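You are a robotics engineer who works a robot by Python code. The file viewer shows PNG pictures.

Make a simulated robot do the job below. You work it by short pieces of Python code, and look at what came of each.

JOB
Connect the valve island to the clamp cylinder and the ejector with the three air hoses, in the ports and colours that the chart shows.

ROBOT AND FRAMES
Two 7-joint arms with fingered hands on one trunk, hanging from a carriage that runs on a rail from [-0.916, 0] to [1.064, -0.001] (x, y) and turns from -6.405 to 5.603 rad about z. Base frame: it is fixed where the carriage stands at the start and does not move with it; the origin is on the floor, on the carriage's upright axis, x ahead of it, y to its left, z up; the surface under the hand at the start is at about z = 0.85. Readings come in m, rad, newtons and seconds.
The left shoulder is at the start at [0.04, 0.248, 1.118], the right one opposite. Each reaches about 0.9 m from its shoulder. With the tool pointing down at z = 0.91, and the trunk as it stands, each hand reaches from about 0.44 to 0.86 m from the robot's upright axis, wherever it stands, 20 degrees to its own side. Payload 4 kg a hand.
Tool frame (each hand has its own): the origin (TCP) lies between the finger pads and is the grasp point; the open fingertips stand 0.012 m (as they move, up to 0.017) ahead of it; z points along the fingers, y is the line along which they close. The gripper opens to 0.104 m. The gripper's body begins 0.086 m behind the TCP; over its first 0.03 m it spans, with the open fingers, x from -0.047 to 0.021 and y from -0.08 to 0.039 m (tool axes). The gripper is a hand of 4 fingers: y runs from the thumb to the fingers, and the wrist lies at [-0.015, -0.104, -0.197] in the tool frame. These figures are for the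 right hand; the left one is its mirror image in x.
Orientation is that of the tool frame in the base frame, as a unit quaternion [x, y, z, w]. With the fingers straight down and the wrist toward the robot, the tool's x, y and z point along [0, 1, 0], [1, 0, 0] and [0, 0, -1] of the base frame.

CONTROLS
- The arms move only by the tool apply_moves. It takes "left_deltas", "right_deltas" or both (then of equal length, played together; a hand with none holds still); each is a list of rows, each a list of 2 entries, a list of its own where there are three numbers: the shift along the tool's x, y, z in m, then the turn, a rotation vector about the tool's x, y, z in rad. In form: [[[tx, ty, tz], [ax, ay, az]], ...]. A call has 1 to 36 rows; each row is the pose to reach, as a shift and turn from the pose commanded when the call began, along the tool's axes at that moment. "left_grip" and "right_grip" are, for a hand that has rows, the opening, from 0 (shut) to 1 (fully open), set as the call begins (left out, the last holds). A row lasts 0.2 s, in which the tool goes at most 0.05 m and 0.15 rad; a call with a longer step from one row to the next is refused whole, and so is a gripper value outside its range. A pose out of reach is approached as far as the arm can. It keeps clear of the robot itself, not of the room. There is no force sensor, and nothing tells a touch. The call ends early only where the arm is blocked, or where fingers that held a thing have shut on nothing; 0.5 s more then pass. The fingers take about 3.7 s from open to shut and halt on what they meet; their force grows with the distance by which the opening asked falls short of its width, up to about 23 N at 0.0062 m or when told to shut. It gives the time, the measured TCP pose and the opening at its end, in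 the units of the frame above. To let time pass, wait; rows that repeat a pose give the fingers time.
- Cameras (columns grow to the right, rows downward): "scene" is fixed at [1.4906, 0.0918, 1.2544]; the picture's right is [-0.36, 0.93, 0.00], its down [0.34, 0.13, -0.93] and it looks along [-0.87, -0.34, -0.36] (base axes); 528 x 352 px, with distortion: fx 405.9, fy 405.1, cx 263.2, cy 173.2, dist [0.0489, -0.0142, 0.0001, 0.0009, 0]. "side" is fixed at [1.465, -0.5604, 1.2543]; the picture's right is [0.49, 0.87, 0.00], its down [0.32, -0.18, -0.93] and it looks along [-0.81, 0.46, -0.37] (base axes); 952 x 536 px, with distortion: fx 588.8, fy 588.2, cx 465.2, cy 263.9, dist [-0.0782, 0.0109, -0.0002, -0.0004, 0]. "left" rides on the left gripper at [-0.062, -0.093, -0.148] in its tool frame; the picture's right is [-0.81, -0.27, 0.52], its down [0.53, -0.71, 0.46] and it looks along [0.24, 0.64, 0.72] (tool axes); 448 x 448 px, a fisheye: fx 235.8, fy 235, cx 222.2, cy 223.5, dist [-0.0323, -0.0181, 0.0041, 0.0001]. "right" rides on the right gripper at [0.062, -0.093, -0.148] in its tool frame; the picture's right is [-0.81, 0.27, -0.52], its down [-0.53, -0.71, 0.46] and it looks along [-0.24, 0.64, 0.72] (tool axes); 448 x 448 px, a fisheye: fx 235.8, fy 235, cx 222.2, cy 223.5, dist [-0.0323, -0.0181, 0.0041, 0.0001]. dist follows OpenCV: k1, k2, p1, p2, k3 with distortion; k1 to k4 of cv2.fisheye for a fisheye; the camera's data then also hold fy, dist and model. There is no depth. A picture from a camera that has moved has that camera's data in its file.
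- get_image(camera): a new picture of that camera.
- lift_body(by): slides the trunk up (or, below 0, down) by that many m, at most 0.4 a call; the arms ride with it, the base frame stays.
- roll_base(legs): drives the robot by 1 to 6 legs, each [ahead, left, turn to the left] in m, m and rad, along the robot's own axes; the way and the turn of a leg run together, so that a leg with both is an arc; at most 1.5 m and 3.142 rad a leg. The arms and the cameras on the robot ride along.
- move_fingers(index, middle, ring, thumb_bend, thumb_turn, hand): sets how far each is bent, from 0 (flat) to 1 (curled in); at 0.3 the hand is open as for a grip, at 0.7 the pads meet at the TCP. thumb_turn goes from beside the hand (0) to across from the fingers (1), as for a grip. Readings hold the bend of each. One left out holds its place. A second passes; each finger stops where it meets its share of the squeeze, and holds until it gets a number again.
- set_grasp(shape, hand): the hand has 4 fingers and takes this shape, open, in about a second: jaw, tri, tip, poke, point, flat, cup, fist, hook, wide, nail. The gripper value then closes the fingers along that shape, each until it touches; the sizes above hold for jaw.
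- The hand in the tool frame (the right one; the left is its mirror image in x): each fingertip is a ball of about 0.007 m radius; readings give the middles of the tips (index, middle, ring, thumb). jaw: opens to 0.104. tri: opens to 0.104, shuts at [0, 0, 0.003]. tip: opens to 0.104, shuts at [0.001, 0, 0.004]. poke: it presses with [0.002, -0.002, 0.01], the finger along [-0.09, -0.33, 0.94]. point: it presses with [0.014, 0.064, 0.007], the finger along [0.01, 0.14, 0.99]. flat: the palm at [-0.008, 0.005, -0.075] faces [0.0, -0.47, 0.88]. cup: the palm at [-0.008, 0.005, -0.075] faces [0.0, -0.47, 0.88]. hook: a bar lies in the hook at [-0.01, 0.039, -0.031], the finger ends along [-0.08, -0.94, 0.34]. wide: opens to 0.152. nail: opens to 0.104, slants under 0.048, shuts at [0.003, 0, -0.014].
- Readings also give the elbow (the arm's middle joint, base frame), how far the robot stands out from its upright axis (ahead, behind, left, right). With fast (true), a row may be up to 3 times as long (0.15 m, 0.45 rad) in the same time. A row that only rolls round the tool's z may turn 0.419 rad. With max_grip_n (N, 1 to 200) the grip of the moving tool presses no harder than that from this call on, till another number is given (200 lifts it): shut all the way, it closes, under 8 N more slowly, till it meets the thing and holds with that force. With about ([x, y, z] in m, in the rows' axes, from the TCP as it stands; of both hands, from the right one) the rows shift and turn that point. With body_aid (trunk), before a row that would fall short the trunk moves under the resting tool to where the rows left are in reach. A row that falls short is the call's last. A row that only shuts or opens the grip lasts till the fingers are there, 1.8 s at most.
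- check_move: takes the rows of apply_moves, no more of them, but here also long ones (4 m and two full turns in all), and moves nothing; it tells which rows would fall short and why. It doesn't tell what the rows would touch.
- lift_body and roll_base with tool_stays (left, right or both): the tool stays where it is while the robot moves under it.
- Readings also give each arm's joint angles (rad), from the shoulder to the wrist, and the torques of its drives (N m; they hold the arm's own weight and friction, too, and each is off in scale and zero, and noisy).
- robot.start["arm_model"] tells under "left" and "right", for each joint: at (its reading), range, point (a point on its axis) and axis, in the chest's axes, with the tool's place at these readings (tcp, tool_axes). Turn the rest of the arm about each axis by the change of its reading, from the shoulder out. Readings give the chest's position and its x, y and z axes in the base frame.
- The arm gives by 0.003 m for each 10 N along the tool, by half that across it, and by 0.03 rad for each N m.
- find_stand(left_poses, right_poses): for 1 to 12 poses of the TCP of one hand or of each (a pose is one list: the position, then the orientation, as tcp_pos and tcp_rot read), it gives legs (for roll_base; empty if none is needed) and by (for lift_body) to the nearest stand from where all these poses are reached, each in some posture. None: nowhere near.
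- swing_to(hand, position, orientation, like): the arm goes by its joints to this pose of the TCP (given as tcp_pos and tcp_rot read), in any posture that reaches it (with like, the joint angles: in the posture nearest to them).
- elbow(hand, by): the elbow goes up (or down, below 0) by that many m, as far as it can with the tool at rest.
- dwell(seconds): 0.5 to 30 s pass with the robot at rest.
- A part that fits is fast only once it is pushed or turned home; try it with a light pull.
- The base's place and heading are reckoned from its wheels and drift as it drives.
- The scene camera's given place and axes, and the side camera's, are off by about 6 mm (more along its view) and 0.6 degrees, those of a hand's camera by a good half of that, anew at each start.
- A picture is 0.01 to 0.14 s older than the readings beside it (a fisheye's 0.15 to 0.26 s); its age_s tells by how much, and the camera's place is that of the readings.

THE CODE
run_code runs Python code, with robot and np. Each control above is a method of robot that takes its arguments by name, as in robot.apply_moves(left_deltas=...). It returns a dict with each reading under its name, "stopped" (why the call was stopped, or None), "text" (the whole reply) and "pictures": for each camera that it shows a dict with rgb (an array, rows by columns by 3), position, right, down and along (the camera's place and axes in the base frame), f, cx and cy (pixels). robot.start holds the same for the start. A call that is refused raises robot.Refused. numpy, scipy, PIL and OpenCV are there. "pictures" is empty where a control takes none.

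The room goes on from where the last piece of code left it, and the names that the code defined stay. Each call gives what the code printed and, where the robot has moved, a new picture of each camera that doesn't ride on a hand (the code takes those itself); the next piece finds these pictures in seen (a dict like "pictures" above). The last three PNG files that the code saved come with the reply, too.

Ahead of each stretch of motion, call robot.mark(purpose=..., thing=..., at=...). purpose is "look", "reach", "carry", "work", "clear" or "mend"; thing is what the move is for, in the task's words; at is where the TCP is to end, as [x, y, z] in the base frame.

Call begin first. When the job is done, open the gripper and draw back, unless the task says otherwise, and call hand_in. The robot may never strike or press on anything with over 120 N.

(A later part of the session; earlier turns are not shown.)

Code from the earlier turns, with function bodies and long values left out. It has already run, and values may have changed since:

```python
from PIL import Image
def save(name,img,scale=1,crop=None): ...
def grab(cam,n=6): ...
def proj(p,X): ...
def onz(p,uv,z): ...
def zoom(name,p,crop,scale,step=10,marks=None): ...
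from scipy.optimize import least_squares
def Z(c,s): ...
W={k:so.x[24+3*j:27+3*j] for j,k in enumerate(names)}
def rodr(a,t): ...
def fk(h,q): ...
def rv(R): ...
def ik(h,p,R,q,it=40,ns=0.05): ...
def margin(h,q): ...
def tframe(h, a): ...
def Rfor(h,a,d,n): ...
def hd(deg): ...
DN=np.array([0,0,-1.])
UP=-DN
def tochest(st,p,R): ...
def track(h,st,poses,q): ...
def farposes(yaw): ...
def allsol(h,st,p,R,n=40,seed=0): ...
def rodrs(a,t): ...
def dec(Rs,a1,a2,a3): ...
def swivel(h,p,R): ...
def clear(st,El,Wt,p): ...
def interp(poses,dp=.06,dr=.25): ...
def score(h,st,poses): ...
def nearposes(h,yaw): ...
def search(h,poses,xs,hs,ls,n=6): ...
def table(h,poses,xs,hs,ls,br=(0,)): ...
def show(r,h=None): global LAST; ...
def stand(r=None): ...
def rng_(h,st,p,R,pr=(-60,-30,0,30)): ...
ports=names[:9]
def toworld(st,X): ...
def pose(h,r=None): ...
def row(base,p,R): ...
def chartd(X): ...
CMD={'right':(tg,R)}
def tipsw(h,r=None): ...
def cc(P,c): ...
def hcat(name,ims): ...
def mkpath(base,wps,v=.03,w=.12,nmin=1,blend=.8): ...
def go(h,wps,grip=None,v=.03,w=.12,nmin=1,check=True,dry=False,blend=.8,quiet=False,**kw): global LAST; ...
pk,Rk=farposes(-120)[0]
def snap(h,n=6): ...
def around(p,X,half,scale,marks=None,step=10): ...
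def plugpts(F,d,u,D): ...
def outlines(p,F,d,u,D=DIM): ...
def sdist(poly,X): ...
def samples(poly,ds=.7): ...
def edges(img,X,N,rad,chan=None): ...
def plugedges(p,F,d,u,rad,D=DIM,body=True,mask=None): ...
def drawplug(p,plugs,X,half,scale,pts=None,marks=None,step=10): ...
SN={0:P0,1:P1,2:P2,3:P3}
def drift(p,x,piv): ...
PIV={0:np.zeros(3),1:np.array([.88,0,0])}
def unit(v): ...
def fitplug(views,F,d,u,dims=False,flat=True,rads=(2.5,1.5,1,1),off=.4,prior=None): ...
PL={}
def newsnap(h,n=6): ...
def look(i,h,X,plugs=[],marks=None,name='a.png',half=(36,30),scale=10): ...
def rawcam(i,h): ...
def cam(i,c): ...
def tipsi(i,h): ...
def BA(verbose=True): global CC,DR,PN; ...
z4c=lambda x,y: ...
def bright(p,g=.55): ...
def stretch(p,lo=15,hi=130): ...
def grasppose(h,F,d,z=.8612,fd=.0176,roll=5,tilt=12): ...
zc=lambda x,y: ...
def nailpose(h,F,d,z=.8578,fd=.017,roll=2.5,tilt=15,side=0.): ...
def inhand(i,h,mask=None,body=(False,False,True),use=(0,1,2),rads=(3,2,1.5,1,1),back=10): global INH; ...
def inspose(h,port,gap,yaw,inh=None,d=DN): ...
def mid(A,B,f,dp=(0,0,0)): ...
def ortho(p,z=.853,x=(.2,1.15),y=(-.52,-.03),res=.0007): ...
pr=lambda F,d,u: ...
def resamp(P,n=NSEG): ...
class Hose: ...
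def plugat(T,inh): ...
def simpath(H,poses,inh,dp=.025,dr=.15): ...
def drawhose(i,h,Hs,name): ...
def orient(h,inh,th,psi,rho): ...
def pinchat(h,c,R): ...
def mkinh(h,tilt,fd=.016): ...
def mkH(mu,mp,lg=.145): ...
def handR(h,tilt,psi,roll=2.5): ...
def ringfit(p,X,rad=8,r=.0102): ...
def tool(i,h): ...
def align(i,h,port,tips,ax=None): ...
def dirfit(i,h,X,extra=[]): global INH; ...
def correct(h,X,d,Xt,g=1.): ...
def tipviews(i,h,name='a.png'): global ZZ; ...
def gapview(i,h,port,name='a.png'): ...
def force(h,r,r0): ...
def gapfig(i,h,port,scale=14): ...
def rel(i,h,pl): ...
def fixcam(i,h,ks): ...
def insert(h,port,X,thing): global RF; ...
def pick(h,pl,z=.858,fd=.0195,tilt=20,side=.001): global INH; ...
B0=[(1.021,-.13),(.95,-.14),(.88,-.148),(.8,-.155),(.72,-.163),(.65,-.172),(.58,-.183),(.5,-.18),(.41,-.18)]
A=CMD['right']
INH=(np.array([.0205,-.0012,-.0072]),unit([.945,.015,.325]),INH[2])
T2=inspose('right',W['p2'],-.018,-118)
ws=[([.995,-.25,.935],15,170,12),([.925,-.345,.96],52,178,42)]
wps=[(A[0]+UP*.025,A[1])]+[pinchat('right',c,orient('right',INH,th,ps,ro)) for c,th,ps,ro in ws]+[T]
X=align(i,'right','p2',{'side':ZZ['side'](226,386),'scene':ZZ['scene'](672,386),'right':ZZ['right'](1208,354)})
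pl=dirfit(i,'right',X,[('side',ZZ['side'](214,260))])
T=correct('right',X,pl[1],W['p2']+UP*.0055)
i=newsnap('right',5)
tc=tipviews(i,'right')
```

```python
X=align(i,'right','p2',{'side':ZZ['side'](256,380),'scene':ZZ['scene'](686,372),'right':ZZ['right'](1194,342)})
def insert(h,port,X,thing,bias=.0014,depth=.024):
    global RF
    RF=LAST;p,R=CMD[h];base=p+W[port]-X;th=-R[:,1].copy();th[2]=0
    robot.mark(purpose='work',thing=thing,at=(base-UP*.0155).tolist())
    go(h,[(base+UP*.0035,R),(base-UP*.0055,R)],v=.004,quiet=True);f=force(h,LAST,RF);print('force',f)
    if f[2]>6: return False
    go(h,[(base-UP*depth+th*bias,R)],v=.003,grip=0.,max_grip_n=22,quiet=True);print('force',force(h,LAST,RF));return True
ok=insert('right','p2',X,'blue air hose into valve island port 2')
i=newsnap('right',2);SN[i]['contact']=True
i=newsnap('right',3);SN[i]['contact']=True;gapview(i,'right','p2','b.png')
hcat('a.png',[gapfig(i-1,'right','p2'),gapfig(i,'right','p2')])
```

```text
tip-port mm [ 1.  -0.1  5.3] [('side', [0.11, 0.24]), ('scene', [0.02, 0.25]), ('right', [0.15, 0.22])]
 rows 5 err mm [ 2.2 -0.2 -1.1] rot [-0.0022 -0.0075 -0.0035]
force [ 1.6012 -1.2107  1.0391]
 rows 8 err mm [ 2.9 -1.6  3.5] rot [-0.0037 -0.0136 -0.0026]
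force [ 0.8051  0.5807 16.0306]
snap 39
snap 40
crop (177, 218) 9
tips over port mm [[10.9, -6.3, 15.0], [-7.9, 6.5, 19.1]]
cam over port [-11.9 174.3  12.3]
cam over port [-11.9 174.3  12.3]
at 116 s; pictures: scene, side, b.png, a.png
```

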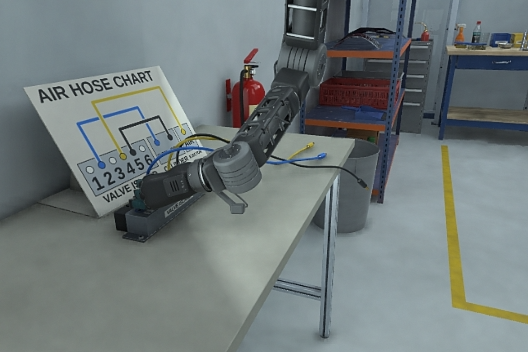

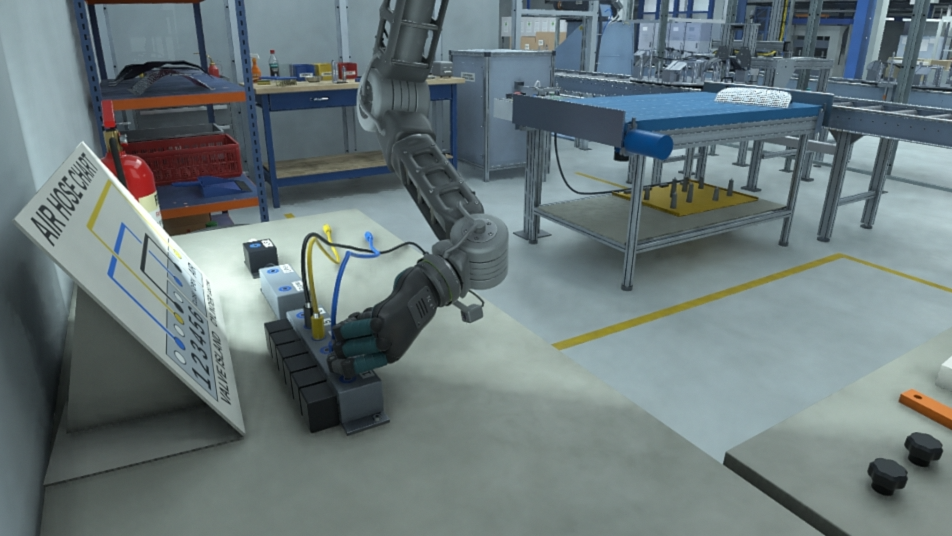

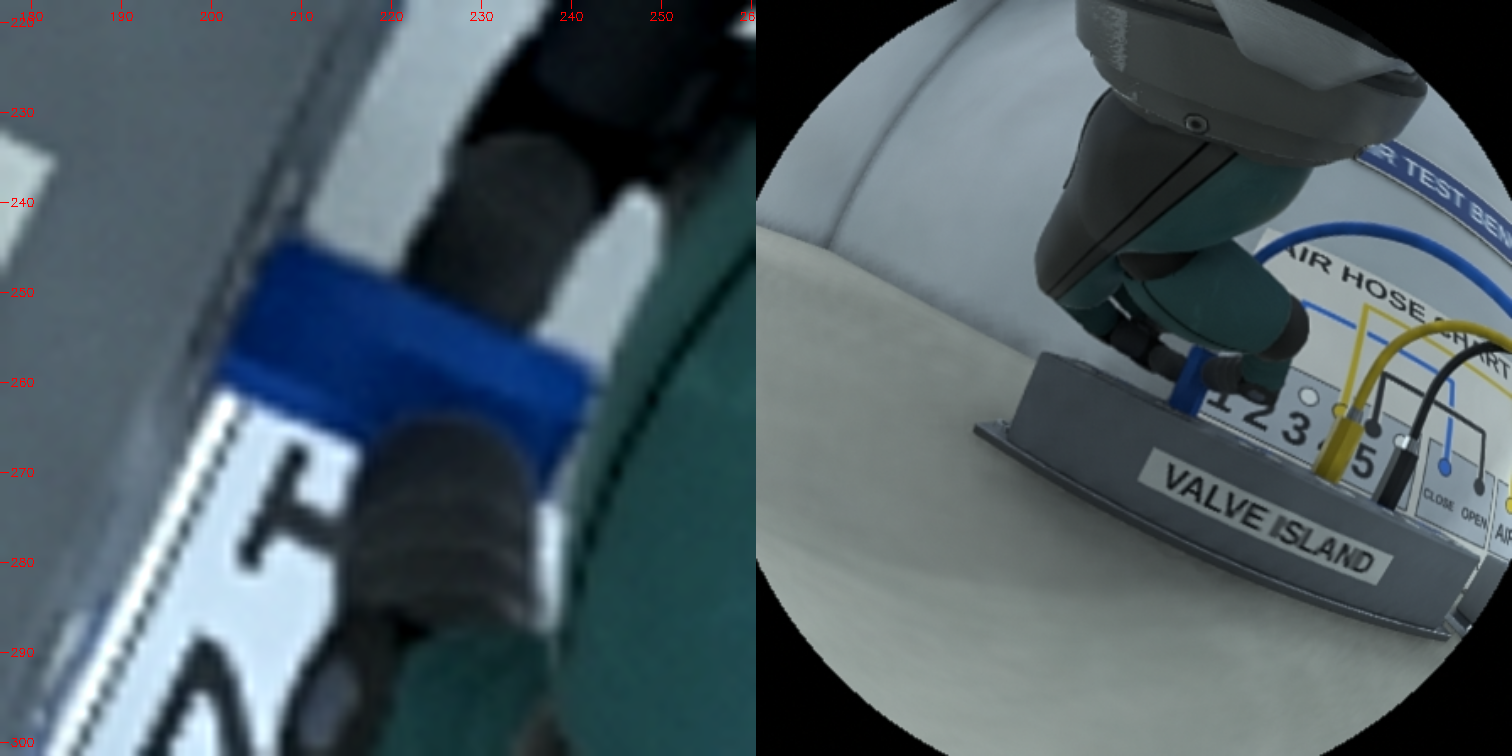

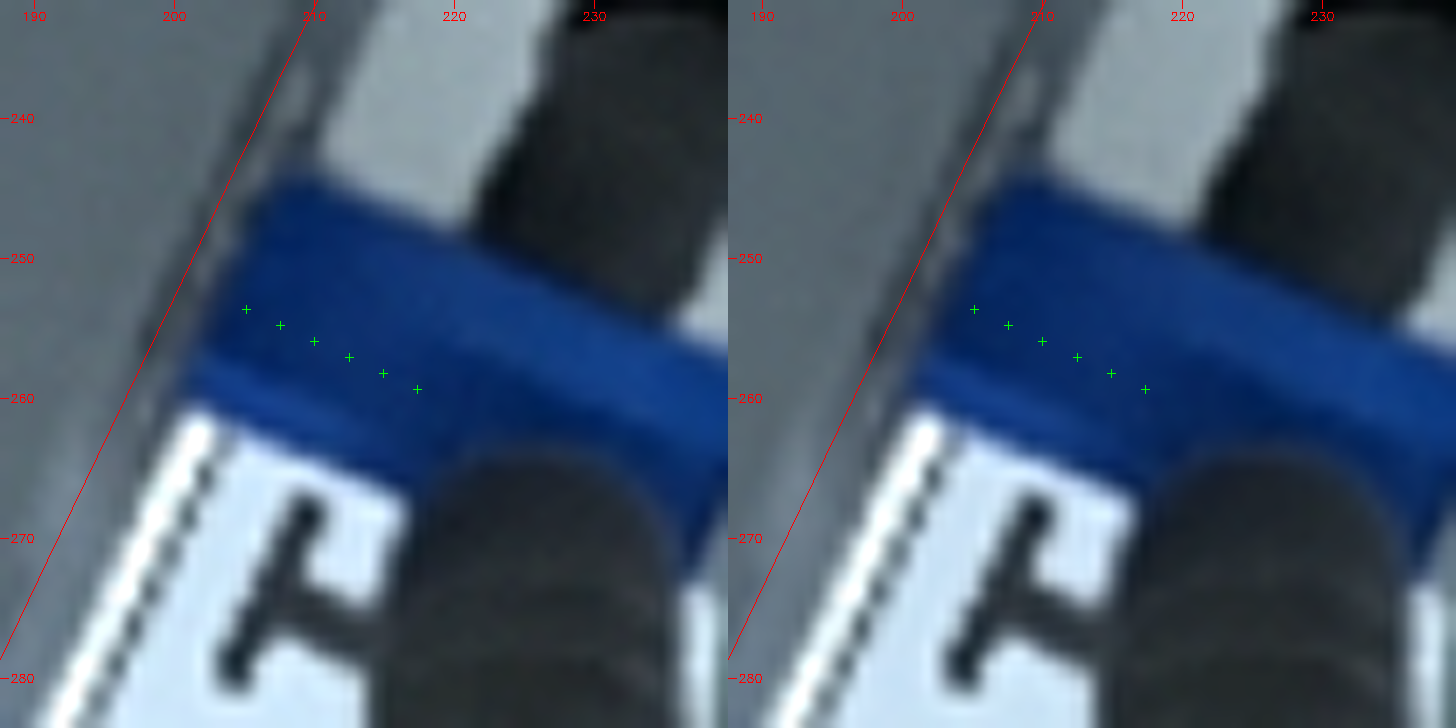

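```python
p,R=CMD['right']
r=go('right',[(p+[.001,-.0005,.0108],R)],v=.003,quiet=True)
f_=force('right',LAST,RF);print(f_)
i=newsnap('right',2);SN[i]['contact']=True
i=newsnap('right',3);SN[i]['contact']=True;gapview(i,'right','p2','b.png')
if f_[2]<-4.5:
    p,R=CMD['right'];n=hd(-118)
    robot.mark(purpose='clear',thing='blue air hose in port 2',at=(p-n*.06+UP*.1).tolist())
    r=go('right',[(p,R)],grip=.25,check=False,quiet=True);print(LAST['right_opening'])
i=newsnap('right',8)
zoom('a.png',SN[i]['scene'],(190,120,380,200),8,10);zoom('c.png',SN[i]['side'],(295,215,445,305),9,10)
```

```text
rows 6 err mm [ 0.7 -0.5 -3.2] rot [ 0.0036 -0.0009 -0.0023]
[ 2.0735 -2.3953 -5.0882]
snap 41
snap 42
crop (173, 215) 9
tips over port mm [[10.0, -5.7, 18.9], [-9.2, 7.8, 20.6]]
 rows 1 err mm [ 1.1 -1.  -0.9] rot [ 0.0036 -0.0009 -0.0023]
0.0271
snap 43
at 118 s; pictures: scene, side, b.png, a.png, c.png
```

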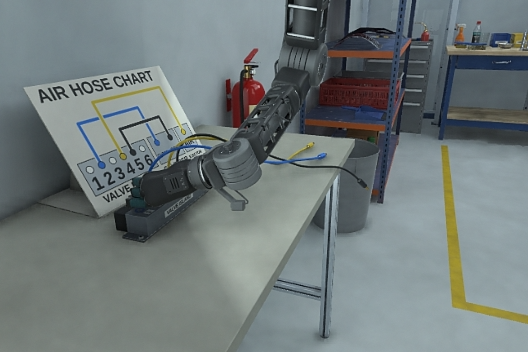

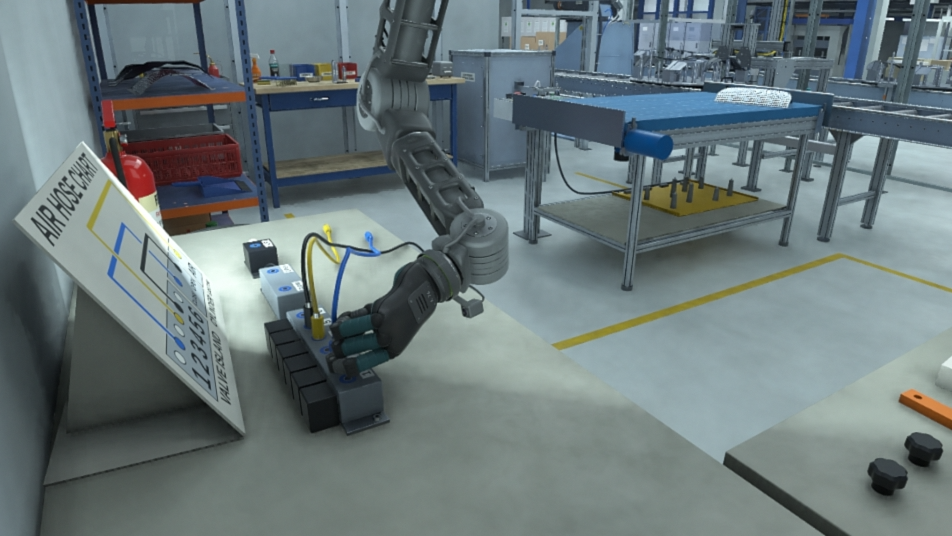

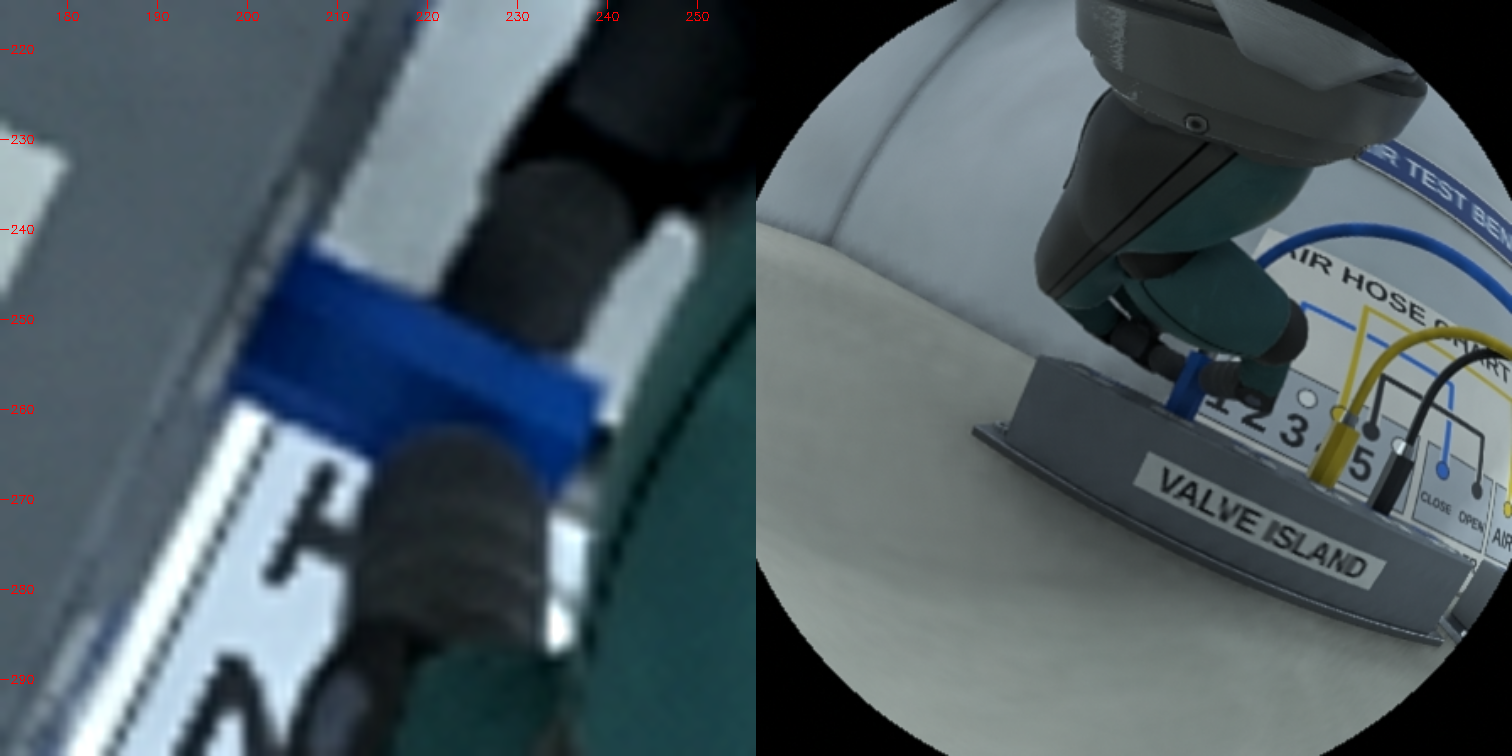

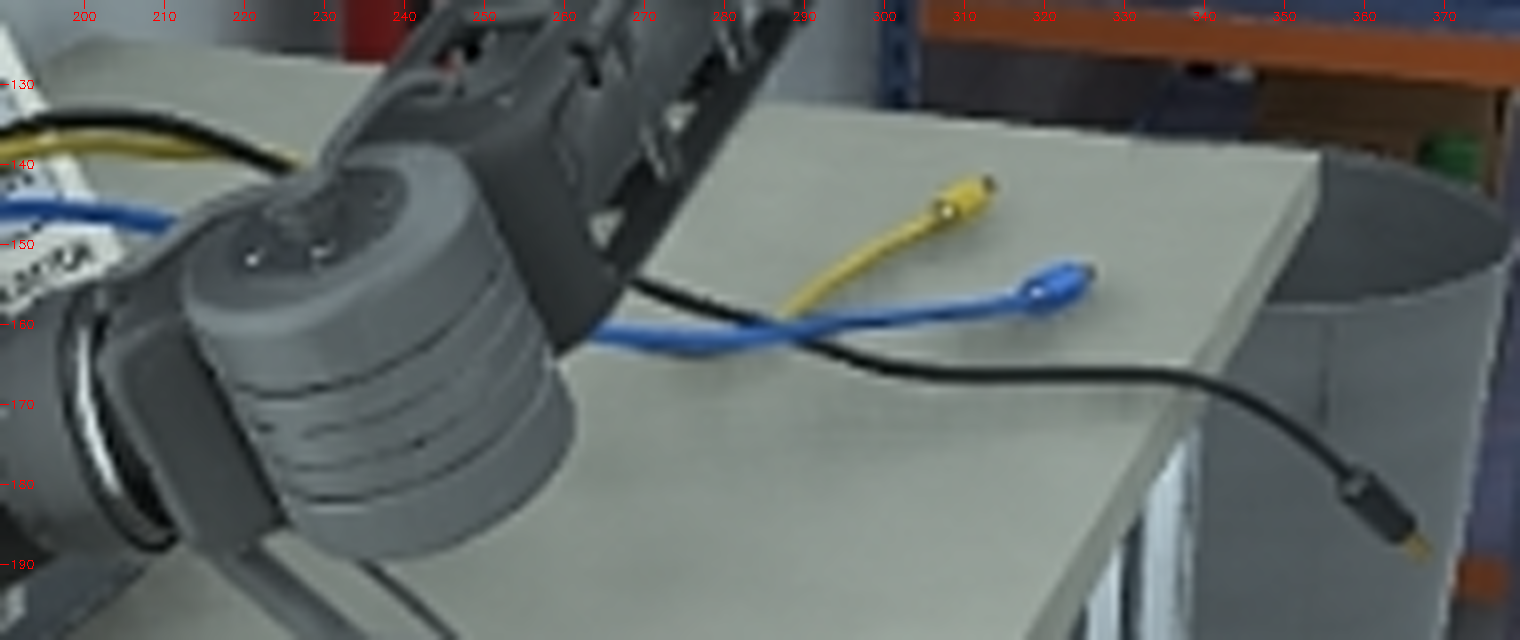

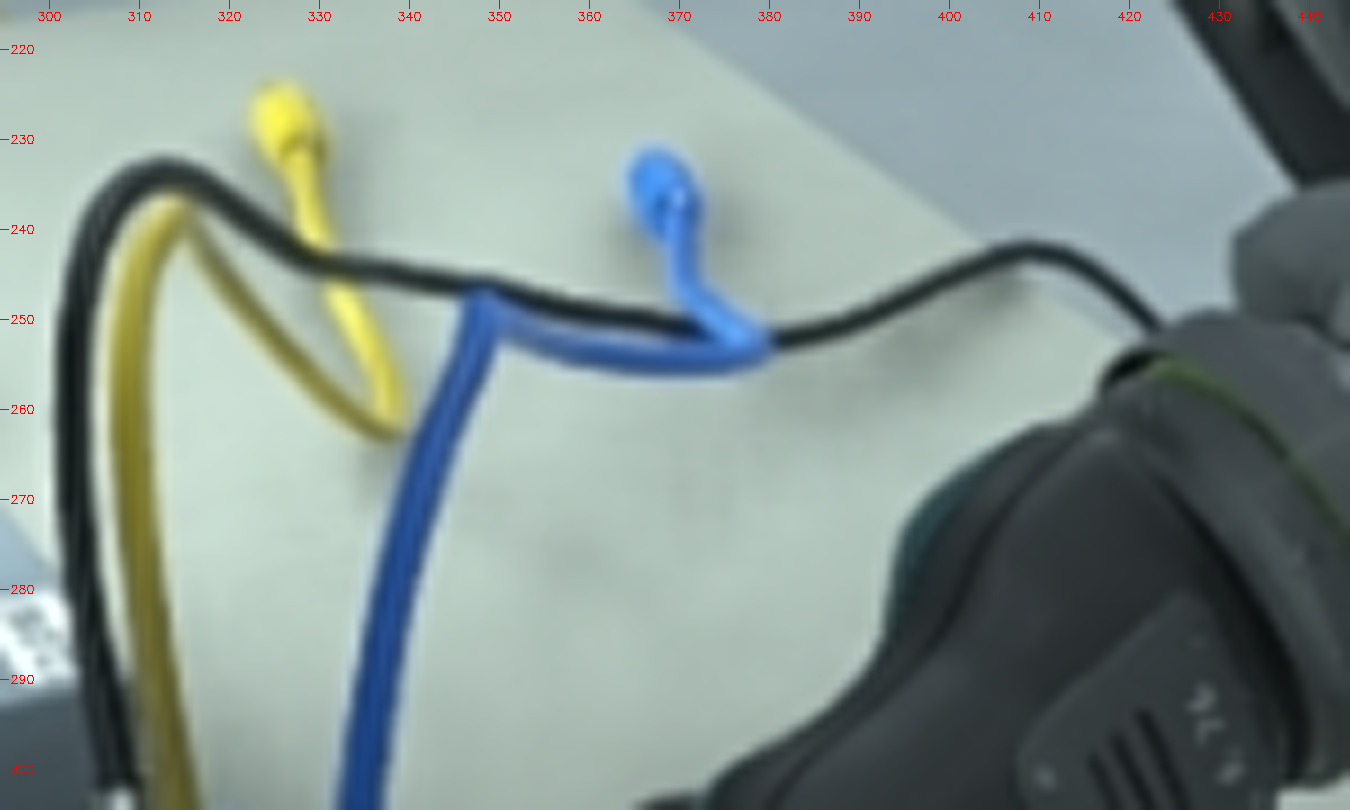

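```python
print('shelf foot',onz(cam(0,'scene'),(380,202),0),'bin foot',onz(cam(0,'scene'),(345,232),0))
p,R=CMD['right'];n=hd(-118)
Rp=mid((p,R),(p,Rk),.35)[1]
wps=[(p-n*.02+UP*.003,R),(p-n*.045+UP*.025,R),(np.array([.89,-.33,1.07]),mid((p,R),(p,Rp),.4)[1]),(np.array([.75,-.37,1.09]),mid((p,R),(p,Rp),.7)[1]),(np.array([.58,-.41,1.09]),Rp)]
go('right',wps,dry=True)
for w in wps[2:]: rng_('right',stand(),*w,pr=(-30,0))
```

```text
shelf foot [-1.2388 -0.0648  0.    ] bin foot [-0.7286 -0.2213  0.    ]
19 right hand would fall short: row 12, 13, 14, 15, 16, 17, 18, 19 (row 12: joint 4 at its end (1 is at the shoulder); short by 0.023 m and 0.035 rad; the last pose is in reach with the trunk moved by 0.05 m; with body_aid the robot looks for a place from which the rows are in reach)
right fingertips at the last pose, as now bent (base frame): [[0.603, -0.417, 1.1], [0.594, -0.387, 1.128], [0.586, -0.388, 1.146], [0.573, -0.388, 1.096]]
[ 0.89 -0.33  1.07] psi -90.0 0.0
     -30 [-0.22  0.44 -1.11  2.24 -1.16 -1.49  0.1 ] 0.28 [-0.01 -0.36 -0.3 ]
     0 [ 0.32  0.55 -1.57  2.24 -0.87 -1.88  0.34] 0.13 [ 0.13 -0.39 -0.28]
out of reach
out of reach
at 118 s; pictures: scene, side
```

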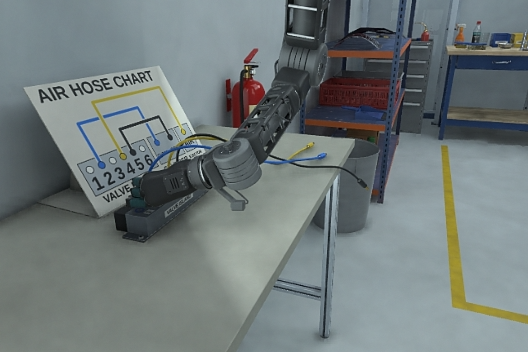

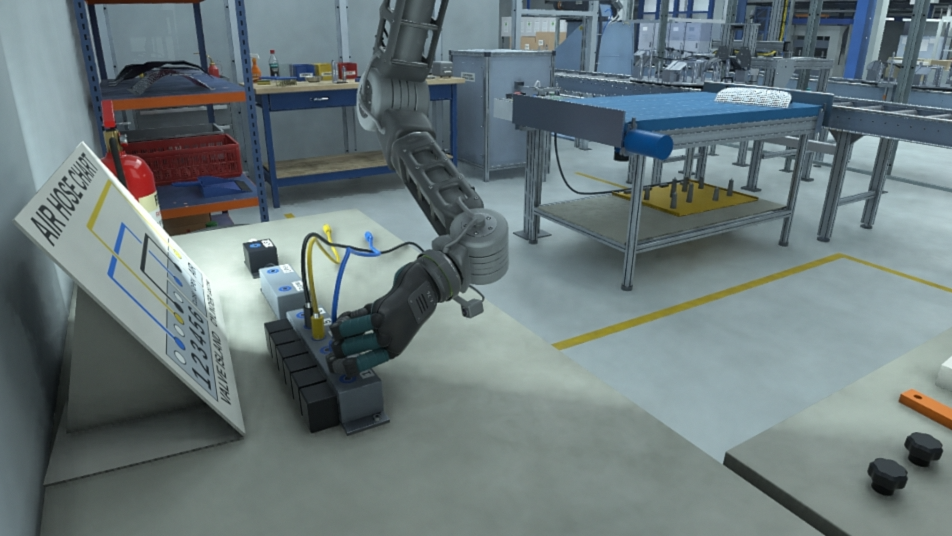

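```python
wps=[(p-n*.02+UP*.003,R),(p-n*.045+UP*.025,R),(np.array([.89,-.37,1.06]),R),(np.array([.76,-.44,1.08]),R),(np.array([.62,-.455,1.08]),R)]
robot.mark(purpose='clear',thing='blue air hose in port 2',at=wps[-1][0].tolist())
r=go('right',wps,v=.03)
i=newsnap('right',8);SN[i]['left']=grab('left',4)
zoom('a.png',SN[i]['scene'],(135,120,380,215),6,10);zoom('b.png',SN[i]['side'],(285,215,445,375),7,10)
inhL=mkinh('left',20,.0195)
def freepose(h,c,d,roll=0,tilt=20):
    d=unit(d);nn=rodr(d,np.radians(roll))@unit(DN-d*(DN@d));return pinchat(h,c,Rfor(h,np.radians(tilt),d,nn))
def nearL(y1):
    return [freepose('left',[.335,-.155,.858],hd(152)),inspose('left',W['close'],0,y1,inhL),freepose('left',[.39,-.01,.79],hd(120)+DN),inspose('left',W['open'],0,y1,inhL),freepose('left',[.26,-.21,.858],hd(165)),inspose('left',W['air'],0,-35,inhL)]
for y1 in (5,-30): print(y1);table('left',nearL(y1),(0,.05,.1,.15,.2,.25,.3,.35),(-30,-45,-57,-69,-80),(.2,.27,.33))
```

```text
stopped None t 122.3 base [0.8827, -0.0035, -1.197] chest [0.8842, -0.0006, 1.4475]
right [0.6207, -0.4568, 1.0784] [0.68, 0.441, -0.52, 0.27] open 0.027 bend [0.71, 0.93, 0.95, 0.5, 1.0]
 q [-0.365, 1.546, -0.876, 2.368, -0.955, -1.297, 0.782] el [0.366, -0.2516, 1.4138]
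 tips [[0.0019, 0.0205, -0.0139], [-0.0082, -0.0042, -0.0469], [-0.0247, -0.0075, -0.0548], [0.0014, -0.021, -0.0148]]
 tau [3.42, 9.45, 3.08, 4.68, -0.61, -0.65, 0.02]
 rows 17 err mm [ 0.7 -1.8 -1.6] rot [ 0.0036 -0.0009 -0.0023]
snap 44
5
 lift 0.2 x= (0, 0.05, 0.1, 0.15, 0.2, 0.25, 0.3, 0.35)
   -30 130  130  125  115   95   75   25    0 
   -45 125  125  120  130  135  110  100   85 
   -57 120  120  120   90   70   80   85   65 
   -69  45   35   25   40   55   70   70   60 
   -80  20    5    0    0    0    0   60   50 
 lift 0.27 x= (0, 0.05, 0.1, 0.15, 0.2, 0.25, 0.3, 0.35)
   -30   0   95  105   95   75   35    0    0 
   -45 135  130  130  140  140  125  105   65 
   -57 135  125  130  135  140  120  110  115 
   -69 125  115  100   75   75   95   95   70 
   -80  70   55   55   60   75   85   75   60 
 lift 0.33 x= (0, 0.05, 0.1, 0.15, 0.2, 0.25, 0.3, 0.35)
   -30   0    0    0    0    0    0    0    0 
   -45   0  135  125  135  130  105   75    0 
   -57 135  135  130  135  135  140  125   95 
   -69 135  125  135  135  135  135  130  120 
   -80 120  120  130  105   95   95   90   80 
-30
 lift 0.2 x= (0, 0.05, 0.1, 0.15, 0.2, 0.25, 0.3, 0.35)
   -30 125  130  135  140  140  135  115   95 
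   -45 130  120  120  130  135  110  100  105 
   -57 115  115  120   90   70   80   85   95 
   -69  50   35   25   35   55   70   80   90 
   -80  20   10    5    0    0    0    0   90 
 lift 0.27 x= (0, 0.05, 0.1, 0.15, 0.2, 0.25, 0.3, 0.35)
   -30  85  120  125  135  135  125  105   85 
   -45 135  130  130  140  140  145  135  115 
   -57 130  125  130  135  140  120  110  115 
   -69 130  115  100   75   75   95  100  105 
   -80  75   60   55   60   70   85   95  105 
 lift 0.33 x= (0, 0.05, 0.1, 0.15, 0.2, 0.25, 0.3, 0.35)
   -30   0    0  100  105  105  115   95   65 
   -45 100  100  100  125  125  130  125  105 
   -57 120  115  130  135  130  135  135  125 
   -69 135  125  130  130  130  130  130  120 
   -80 120  120  130  105   95   95  105  115
at 122 s; pictures: scene, side, a.png, b.png
```

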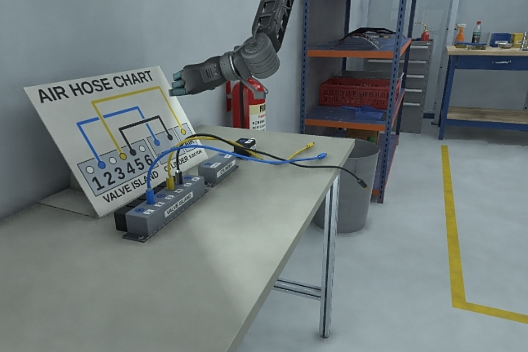

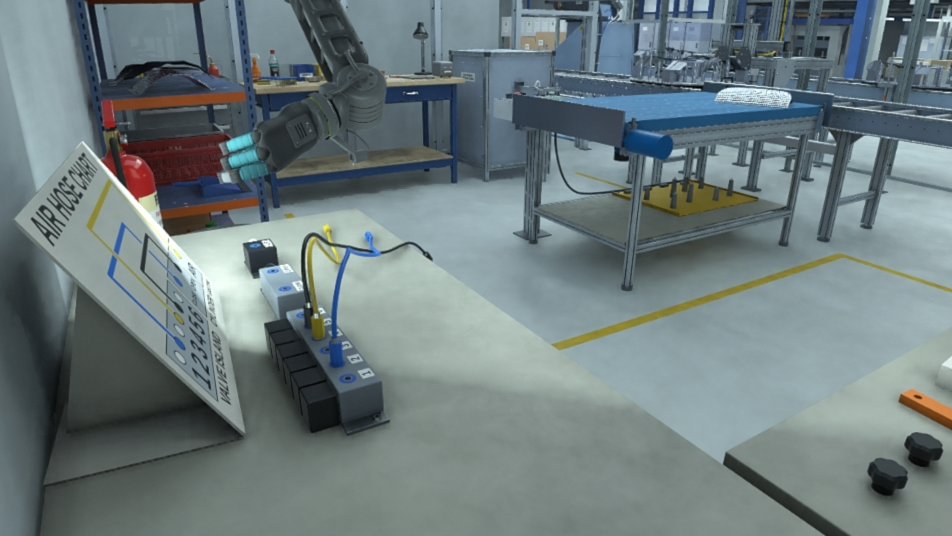

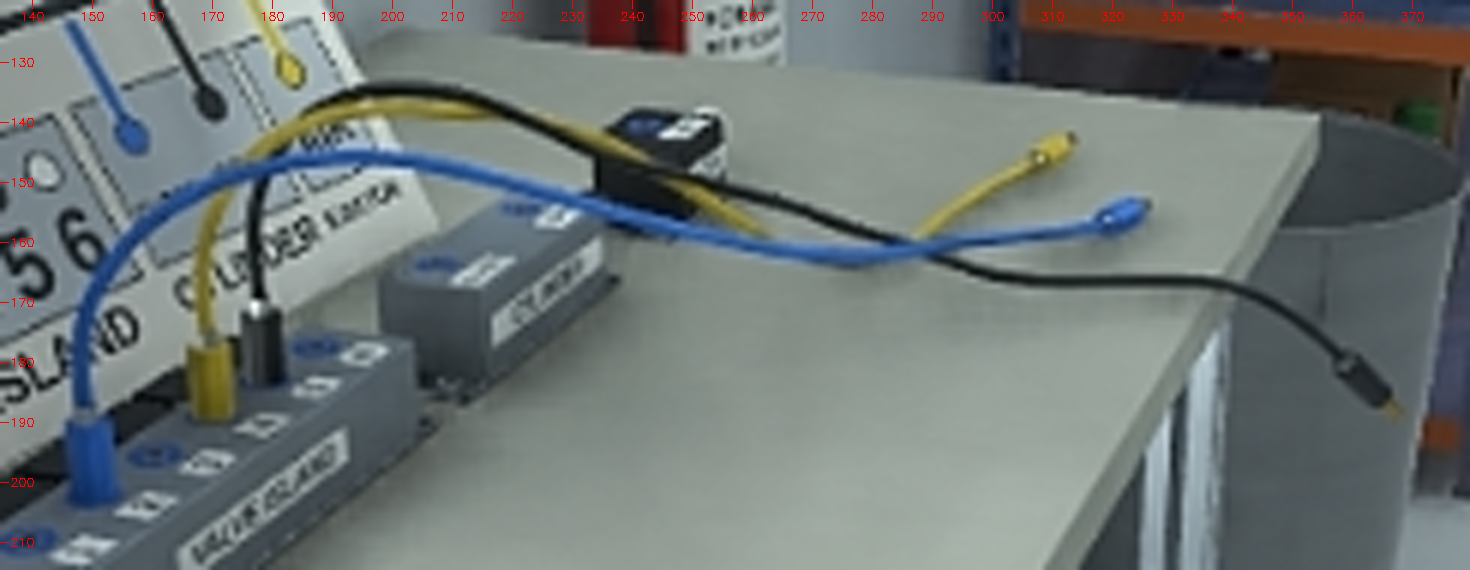

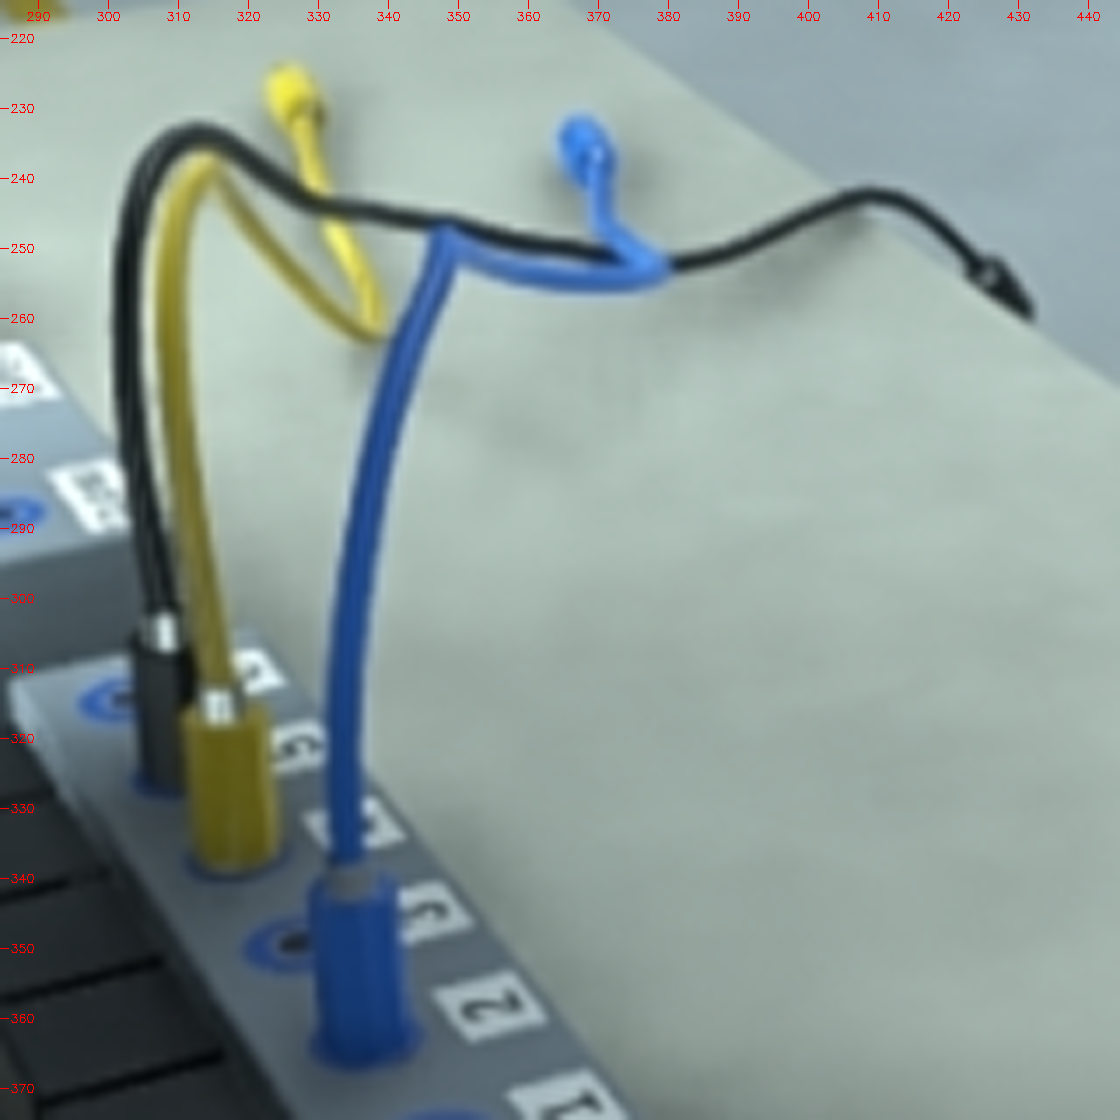

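```python
zc=Z((135,120),6);zs=Z((285,215),7)
TR={'k':([(260,305),(256,230),(270,165),(315,108),(400,89),(480,102),(570,140),(660,168),(790,203),(900,240),(990,275),(1100,281),(1220,283),(1280,308),(1348,367)],[(163,620),(135,480),(127,300),(145,175),(198,133),(260,172),(320,207),(440,224),(580,253),(690,263),(790,222),(870,194),(930,220),(985,270)]),
'y':([(210,340),(205,270),(220,195),(275,138),(360,111),(460,108),(560,128),(650,168),(760,230),(850,262),(925,228),(980,185),(1040,157)],[(218,700),(190,540),(171,330),(180,205),(208,165),(250,220),(310,292),(365,333),(375,300),(335,225),(303,128)]),
'b':([(88,410),(82,330),(120,245),(200,186),(340,158),(480,175),(620,215),(760,248),(850,256),(980,240),(1105,222)],[(347,870),(345,680),(370,480),(420,310),(447,240),(510,268),(600,280),(655,268),(605,215),(594,155)])}
def pdist(poly,X):
    a_=poly[:-1];e=np.diff(poly,axis=0);t=np.clip(((X[:,None]-a_)*e).sum(2)/(e*e).sum(1),0,1);return np.linalg.norm(X[:,None]-a_-t[...,None]*e,axis=2).min(1)
def fitcurve(views,X0,start):
    def res(x):
        X=np.vstack([start,x.reshape(-1,3)]);l=np.linalg.norm(np.diff(X,axis=0),axis=1);r=[(l-l.mean())/.001,np.diff(X,3,axis=0).ravel()/.003]
        for c,T in views: U=proj(c,X);r+=[pdist(U,T),pdist(T,U)*.5,U[-1]-T[-1]]
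        return np.concatenate(r)
    so=least_squares(res,X0[1:].ravel(),x_scale=.01,max_nfev=60);X=np.vstack([start,so.x.reshape(-1,3)]);print('cost',so.cost,'len',np.linalg.norm(np.diff(X,axis=0),axis=1).sum());return X
HX={}
for k,pt,e in [('k','p5',[.4,-.03,.8]),('y','p4',[.27,-.21,.857]),('b','p2',[.35,-.16,.857])]:
    S0=W[pt]+UP*.032;e=np.array(e);X0=resamp([S0,S0+(e-S0)*[.03,.03,0]+UP*.04,S0+(e-S0)*[.17,.17,0]+UP*.065,S0+(e-S0)*[.55,.55,0]-UP*.04,e],20)[0]
    HX[k]=fitcurve([(cam(44,'scene'),np.array([zc(*q) for q in TR[k][0]])),(cam(44,'side'),np.array([zs(*q) for q in TR[k][1]]))],X0,S0);print(k,HX[k].round(3).tolist())
drawhose(44,'right',list(HX.values()),'h.png');Image.open('h.png').resize((1600,450)).save('h.png')
```

```text
cost 21.562538590996887 len 0.6212070643338173
k [[0.769, -0.391, 0.929], [0.765, -0.393, 0.96], [0.749, -0.387, 0.985], [0.724, -0.375, 0.997], [0.696, -0.361, 0.996], [0.671, -0.347, 0.985], [0.647, -0.333, 0.97], [0.624, -0.319, 0.954], [0.602, -0.302, 0.941], [0.58, -0.283, 0.928], [0.56, -0.263, 0.917], [0.542, -0.241, 0.904], [0.525, -0.218, 0.891], [0.508, -0.195, 0.878], [0.491, -0.171, 0.869], [0.472, -0.147, 0.864], [0.453, -0.123, 0.861], [0.433, -0.099, 0.855], [0.415, -0.076, 0.845], [0.4, -0.054, 0.828], [0.389, -0.035, 0.806]]
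cost 16.930820232810635 len 0.6214018148255833
y [[0.805, -0.391, 0.929], [0.798, -0.392, 0.96], [0.779, -0.388, 0.982], [0.752, -0.378, 0.994], [0.723, -0.367, 0.994], [0.694, -0.357, 0.988], [0.666, -0.347, 0.979], [0.638, -0.339, 0.967], [0.612, -0.329, 0.954], [0.587, -0.319, 0.938], [0.565, -0.307, 0.92], [0.543, -0.293, 0.902], [0.522, -0.28, 0.884], [0.498, -0.266, 0.87], [0.47, -0.255, 0.86], [0.441, -0.246, 0.856], [0.41, -0.241, 0.857], [0.379, -0.236, 0.858], [0.349, -0.231, 0.86], [0.318, -0.224, 0.86], [0.288, -0.216, 0.857]]
cost 54.76738504419746 len 0.6298612954958397
b [[0.877, -0.392, 0.929], [0.875, -0.389, 0.96], [0.86, -0.379, 0.985], [0.837, -0.364, 0.998], [0.809, -0.349, 1.001], [0.781, -0.336, 0.995], [0.752, -0.326, 0.985], [0.724, -0.318, 0.973], [0.697, -0.31, 0.959], [0.67, -0.303, 0.945], [0.642, -0.297, 0.931], [0.614, -0.29, 0.918], [0.586, -0.281, 0.906], [0.559, -0.27, 0.896], [0.533, -0.253, 0.889], [0.511, -0.232, 0.882], [0.49, -0.209, 0.873], [0.469, -0.188, 0.864], [0.444, -0.171, 0.856], [0.414, -0.162, 0.855], [0.383, -0.158, 0.863]]
at 122 s; pictures: h.png
```

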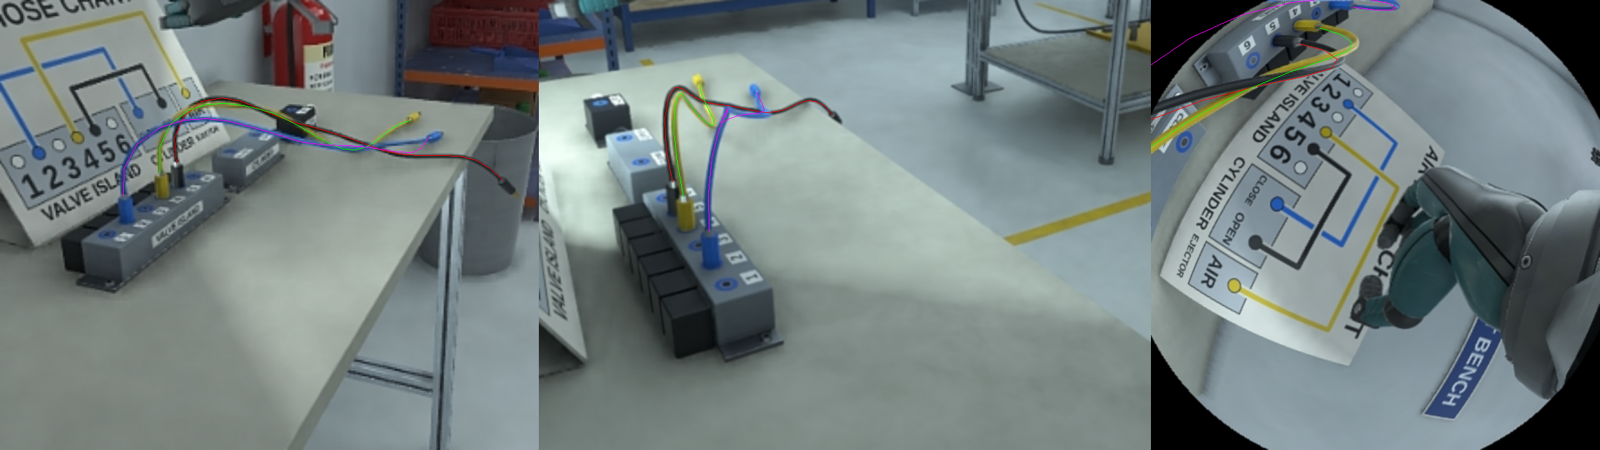

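```python
robot.mark(purpose='reach',thing='blue air hose, cylinder end',at=[0.365,-0.155,0.845])
th=LAST['robot x, y, heading'][2];dx=.225-LAST['robot x, y, heading'][0]
r=robot.roll_base(legs=[[dx*np.cos(th),-dx*np.sin(th),0]]);show(r)
CUR=2;PIV[2]=np.array([.225,0,0]);DR[2]=np.zeros(3);CMD={}
i=newsnap('left',6);SN[i]['right']=grab('right',6)
hcat('a.png',[zoom(None,SN[i][h],(0,0,448,448),2,50,proj(cam(i,h),[W[k] for k in ports])) for h in ('left','right')])
```

```text
stopped None t 126.1 base [0.2236, -0.0012, -1.201] chest [0.2224, -0.0002, 1.4483]
left [0.4338, -0.5315, 1.5227] [0.983, 0.183, 0.0, 0.0] open 0.1038 bend [0.3, 0.3, 0.3, 0.3, 0.97]
 q [1.6, 0.099, -0.806, 1.41, 0.766, -2.011, 0.873] el [0.5901, -0.2488, 1.4813]
 tips [[-0.0066, 0.0579, 0.0035], [0.0111, 0.0592, 0.0038], [0.0276, 0.0599, 0.0003], [0.0, -0.0589, 0.002]]
 tau [19.93, 1.46, 6.43, 2.26, -0.37, 0.43, 0.04]
right [-0.0429, -0.4553, 1.08] [0.68, 0.44, -0.521, 0.27] open 0.027 bend [0.71, 0.93, 0.95, 0.5, 1.0]
 q [-0.365, 1.546, -0.876, 2.368, -0.953, -1.297, 0.782] el [-0.292, -0.2541, 1.4121]
 tips [[0.0019, 0.0205, -0.0139], [-0.0082, -0.0042, -0.0469], [-0.0247, -0.0075, -0.0548], [0.0014, -0.021, -0.0148]]
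 tau [3.38, 9.34, 3.1, 4.39, -0.62, -0.58, 0.02]
snap 45
at 126 s; pictures: scene, side, a.png
```

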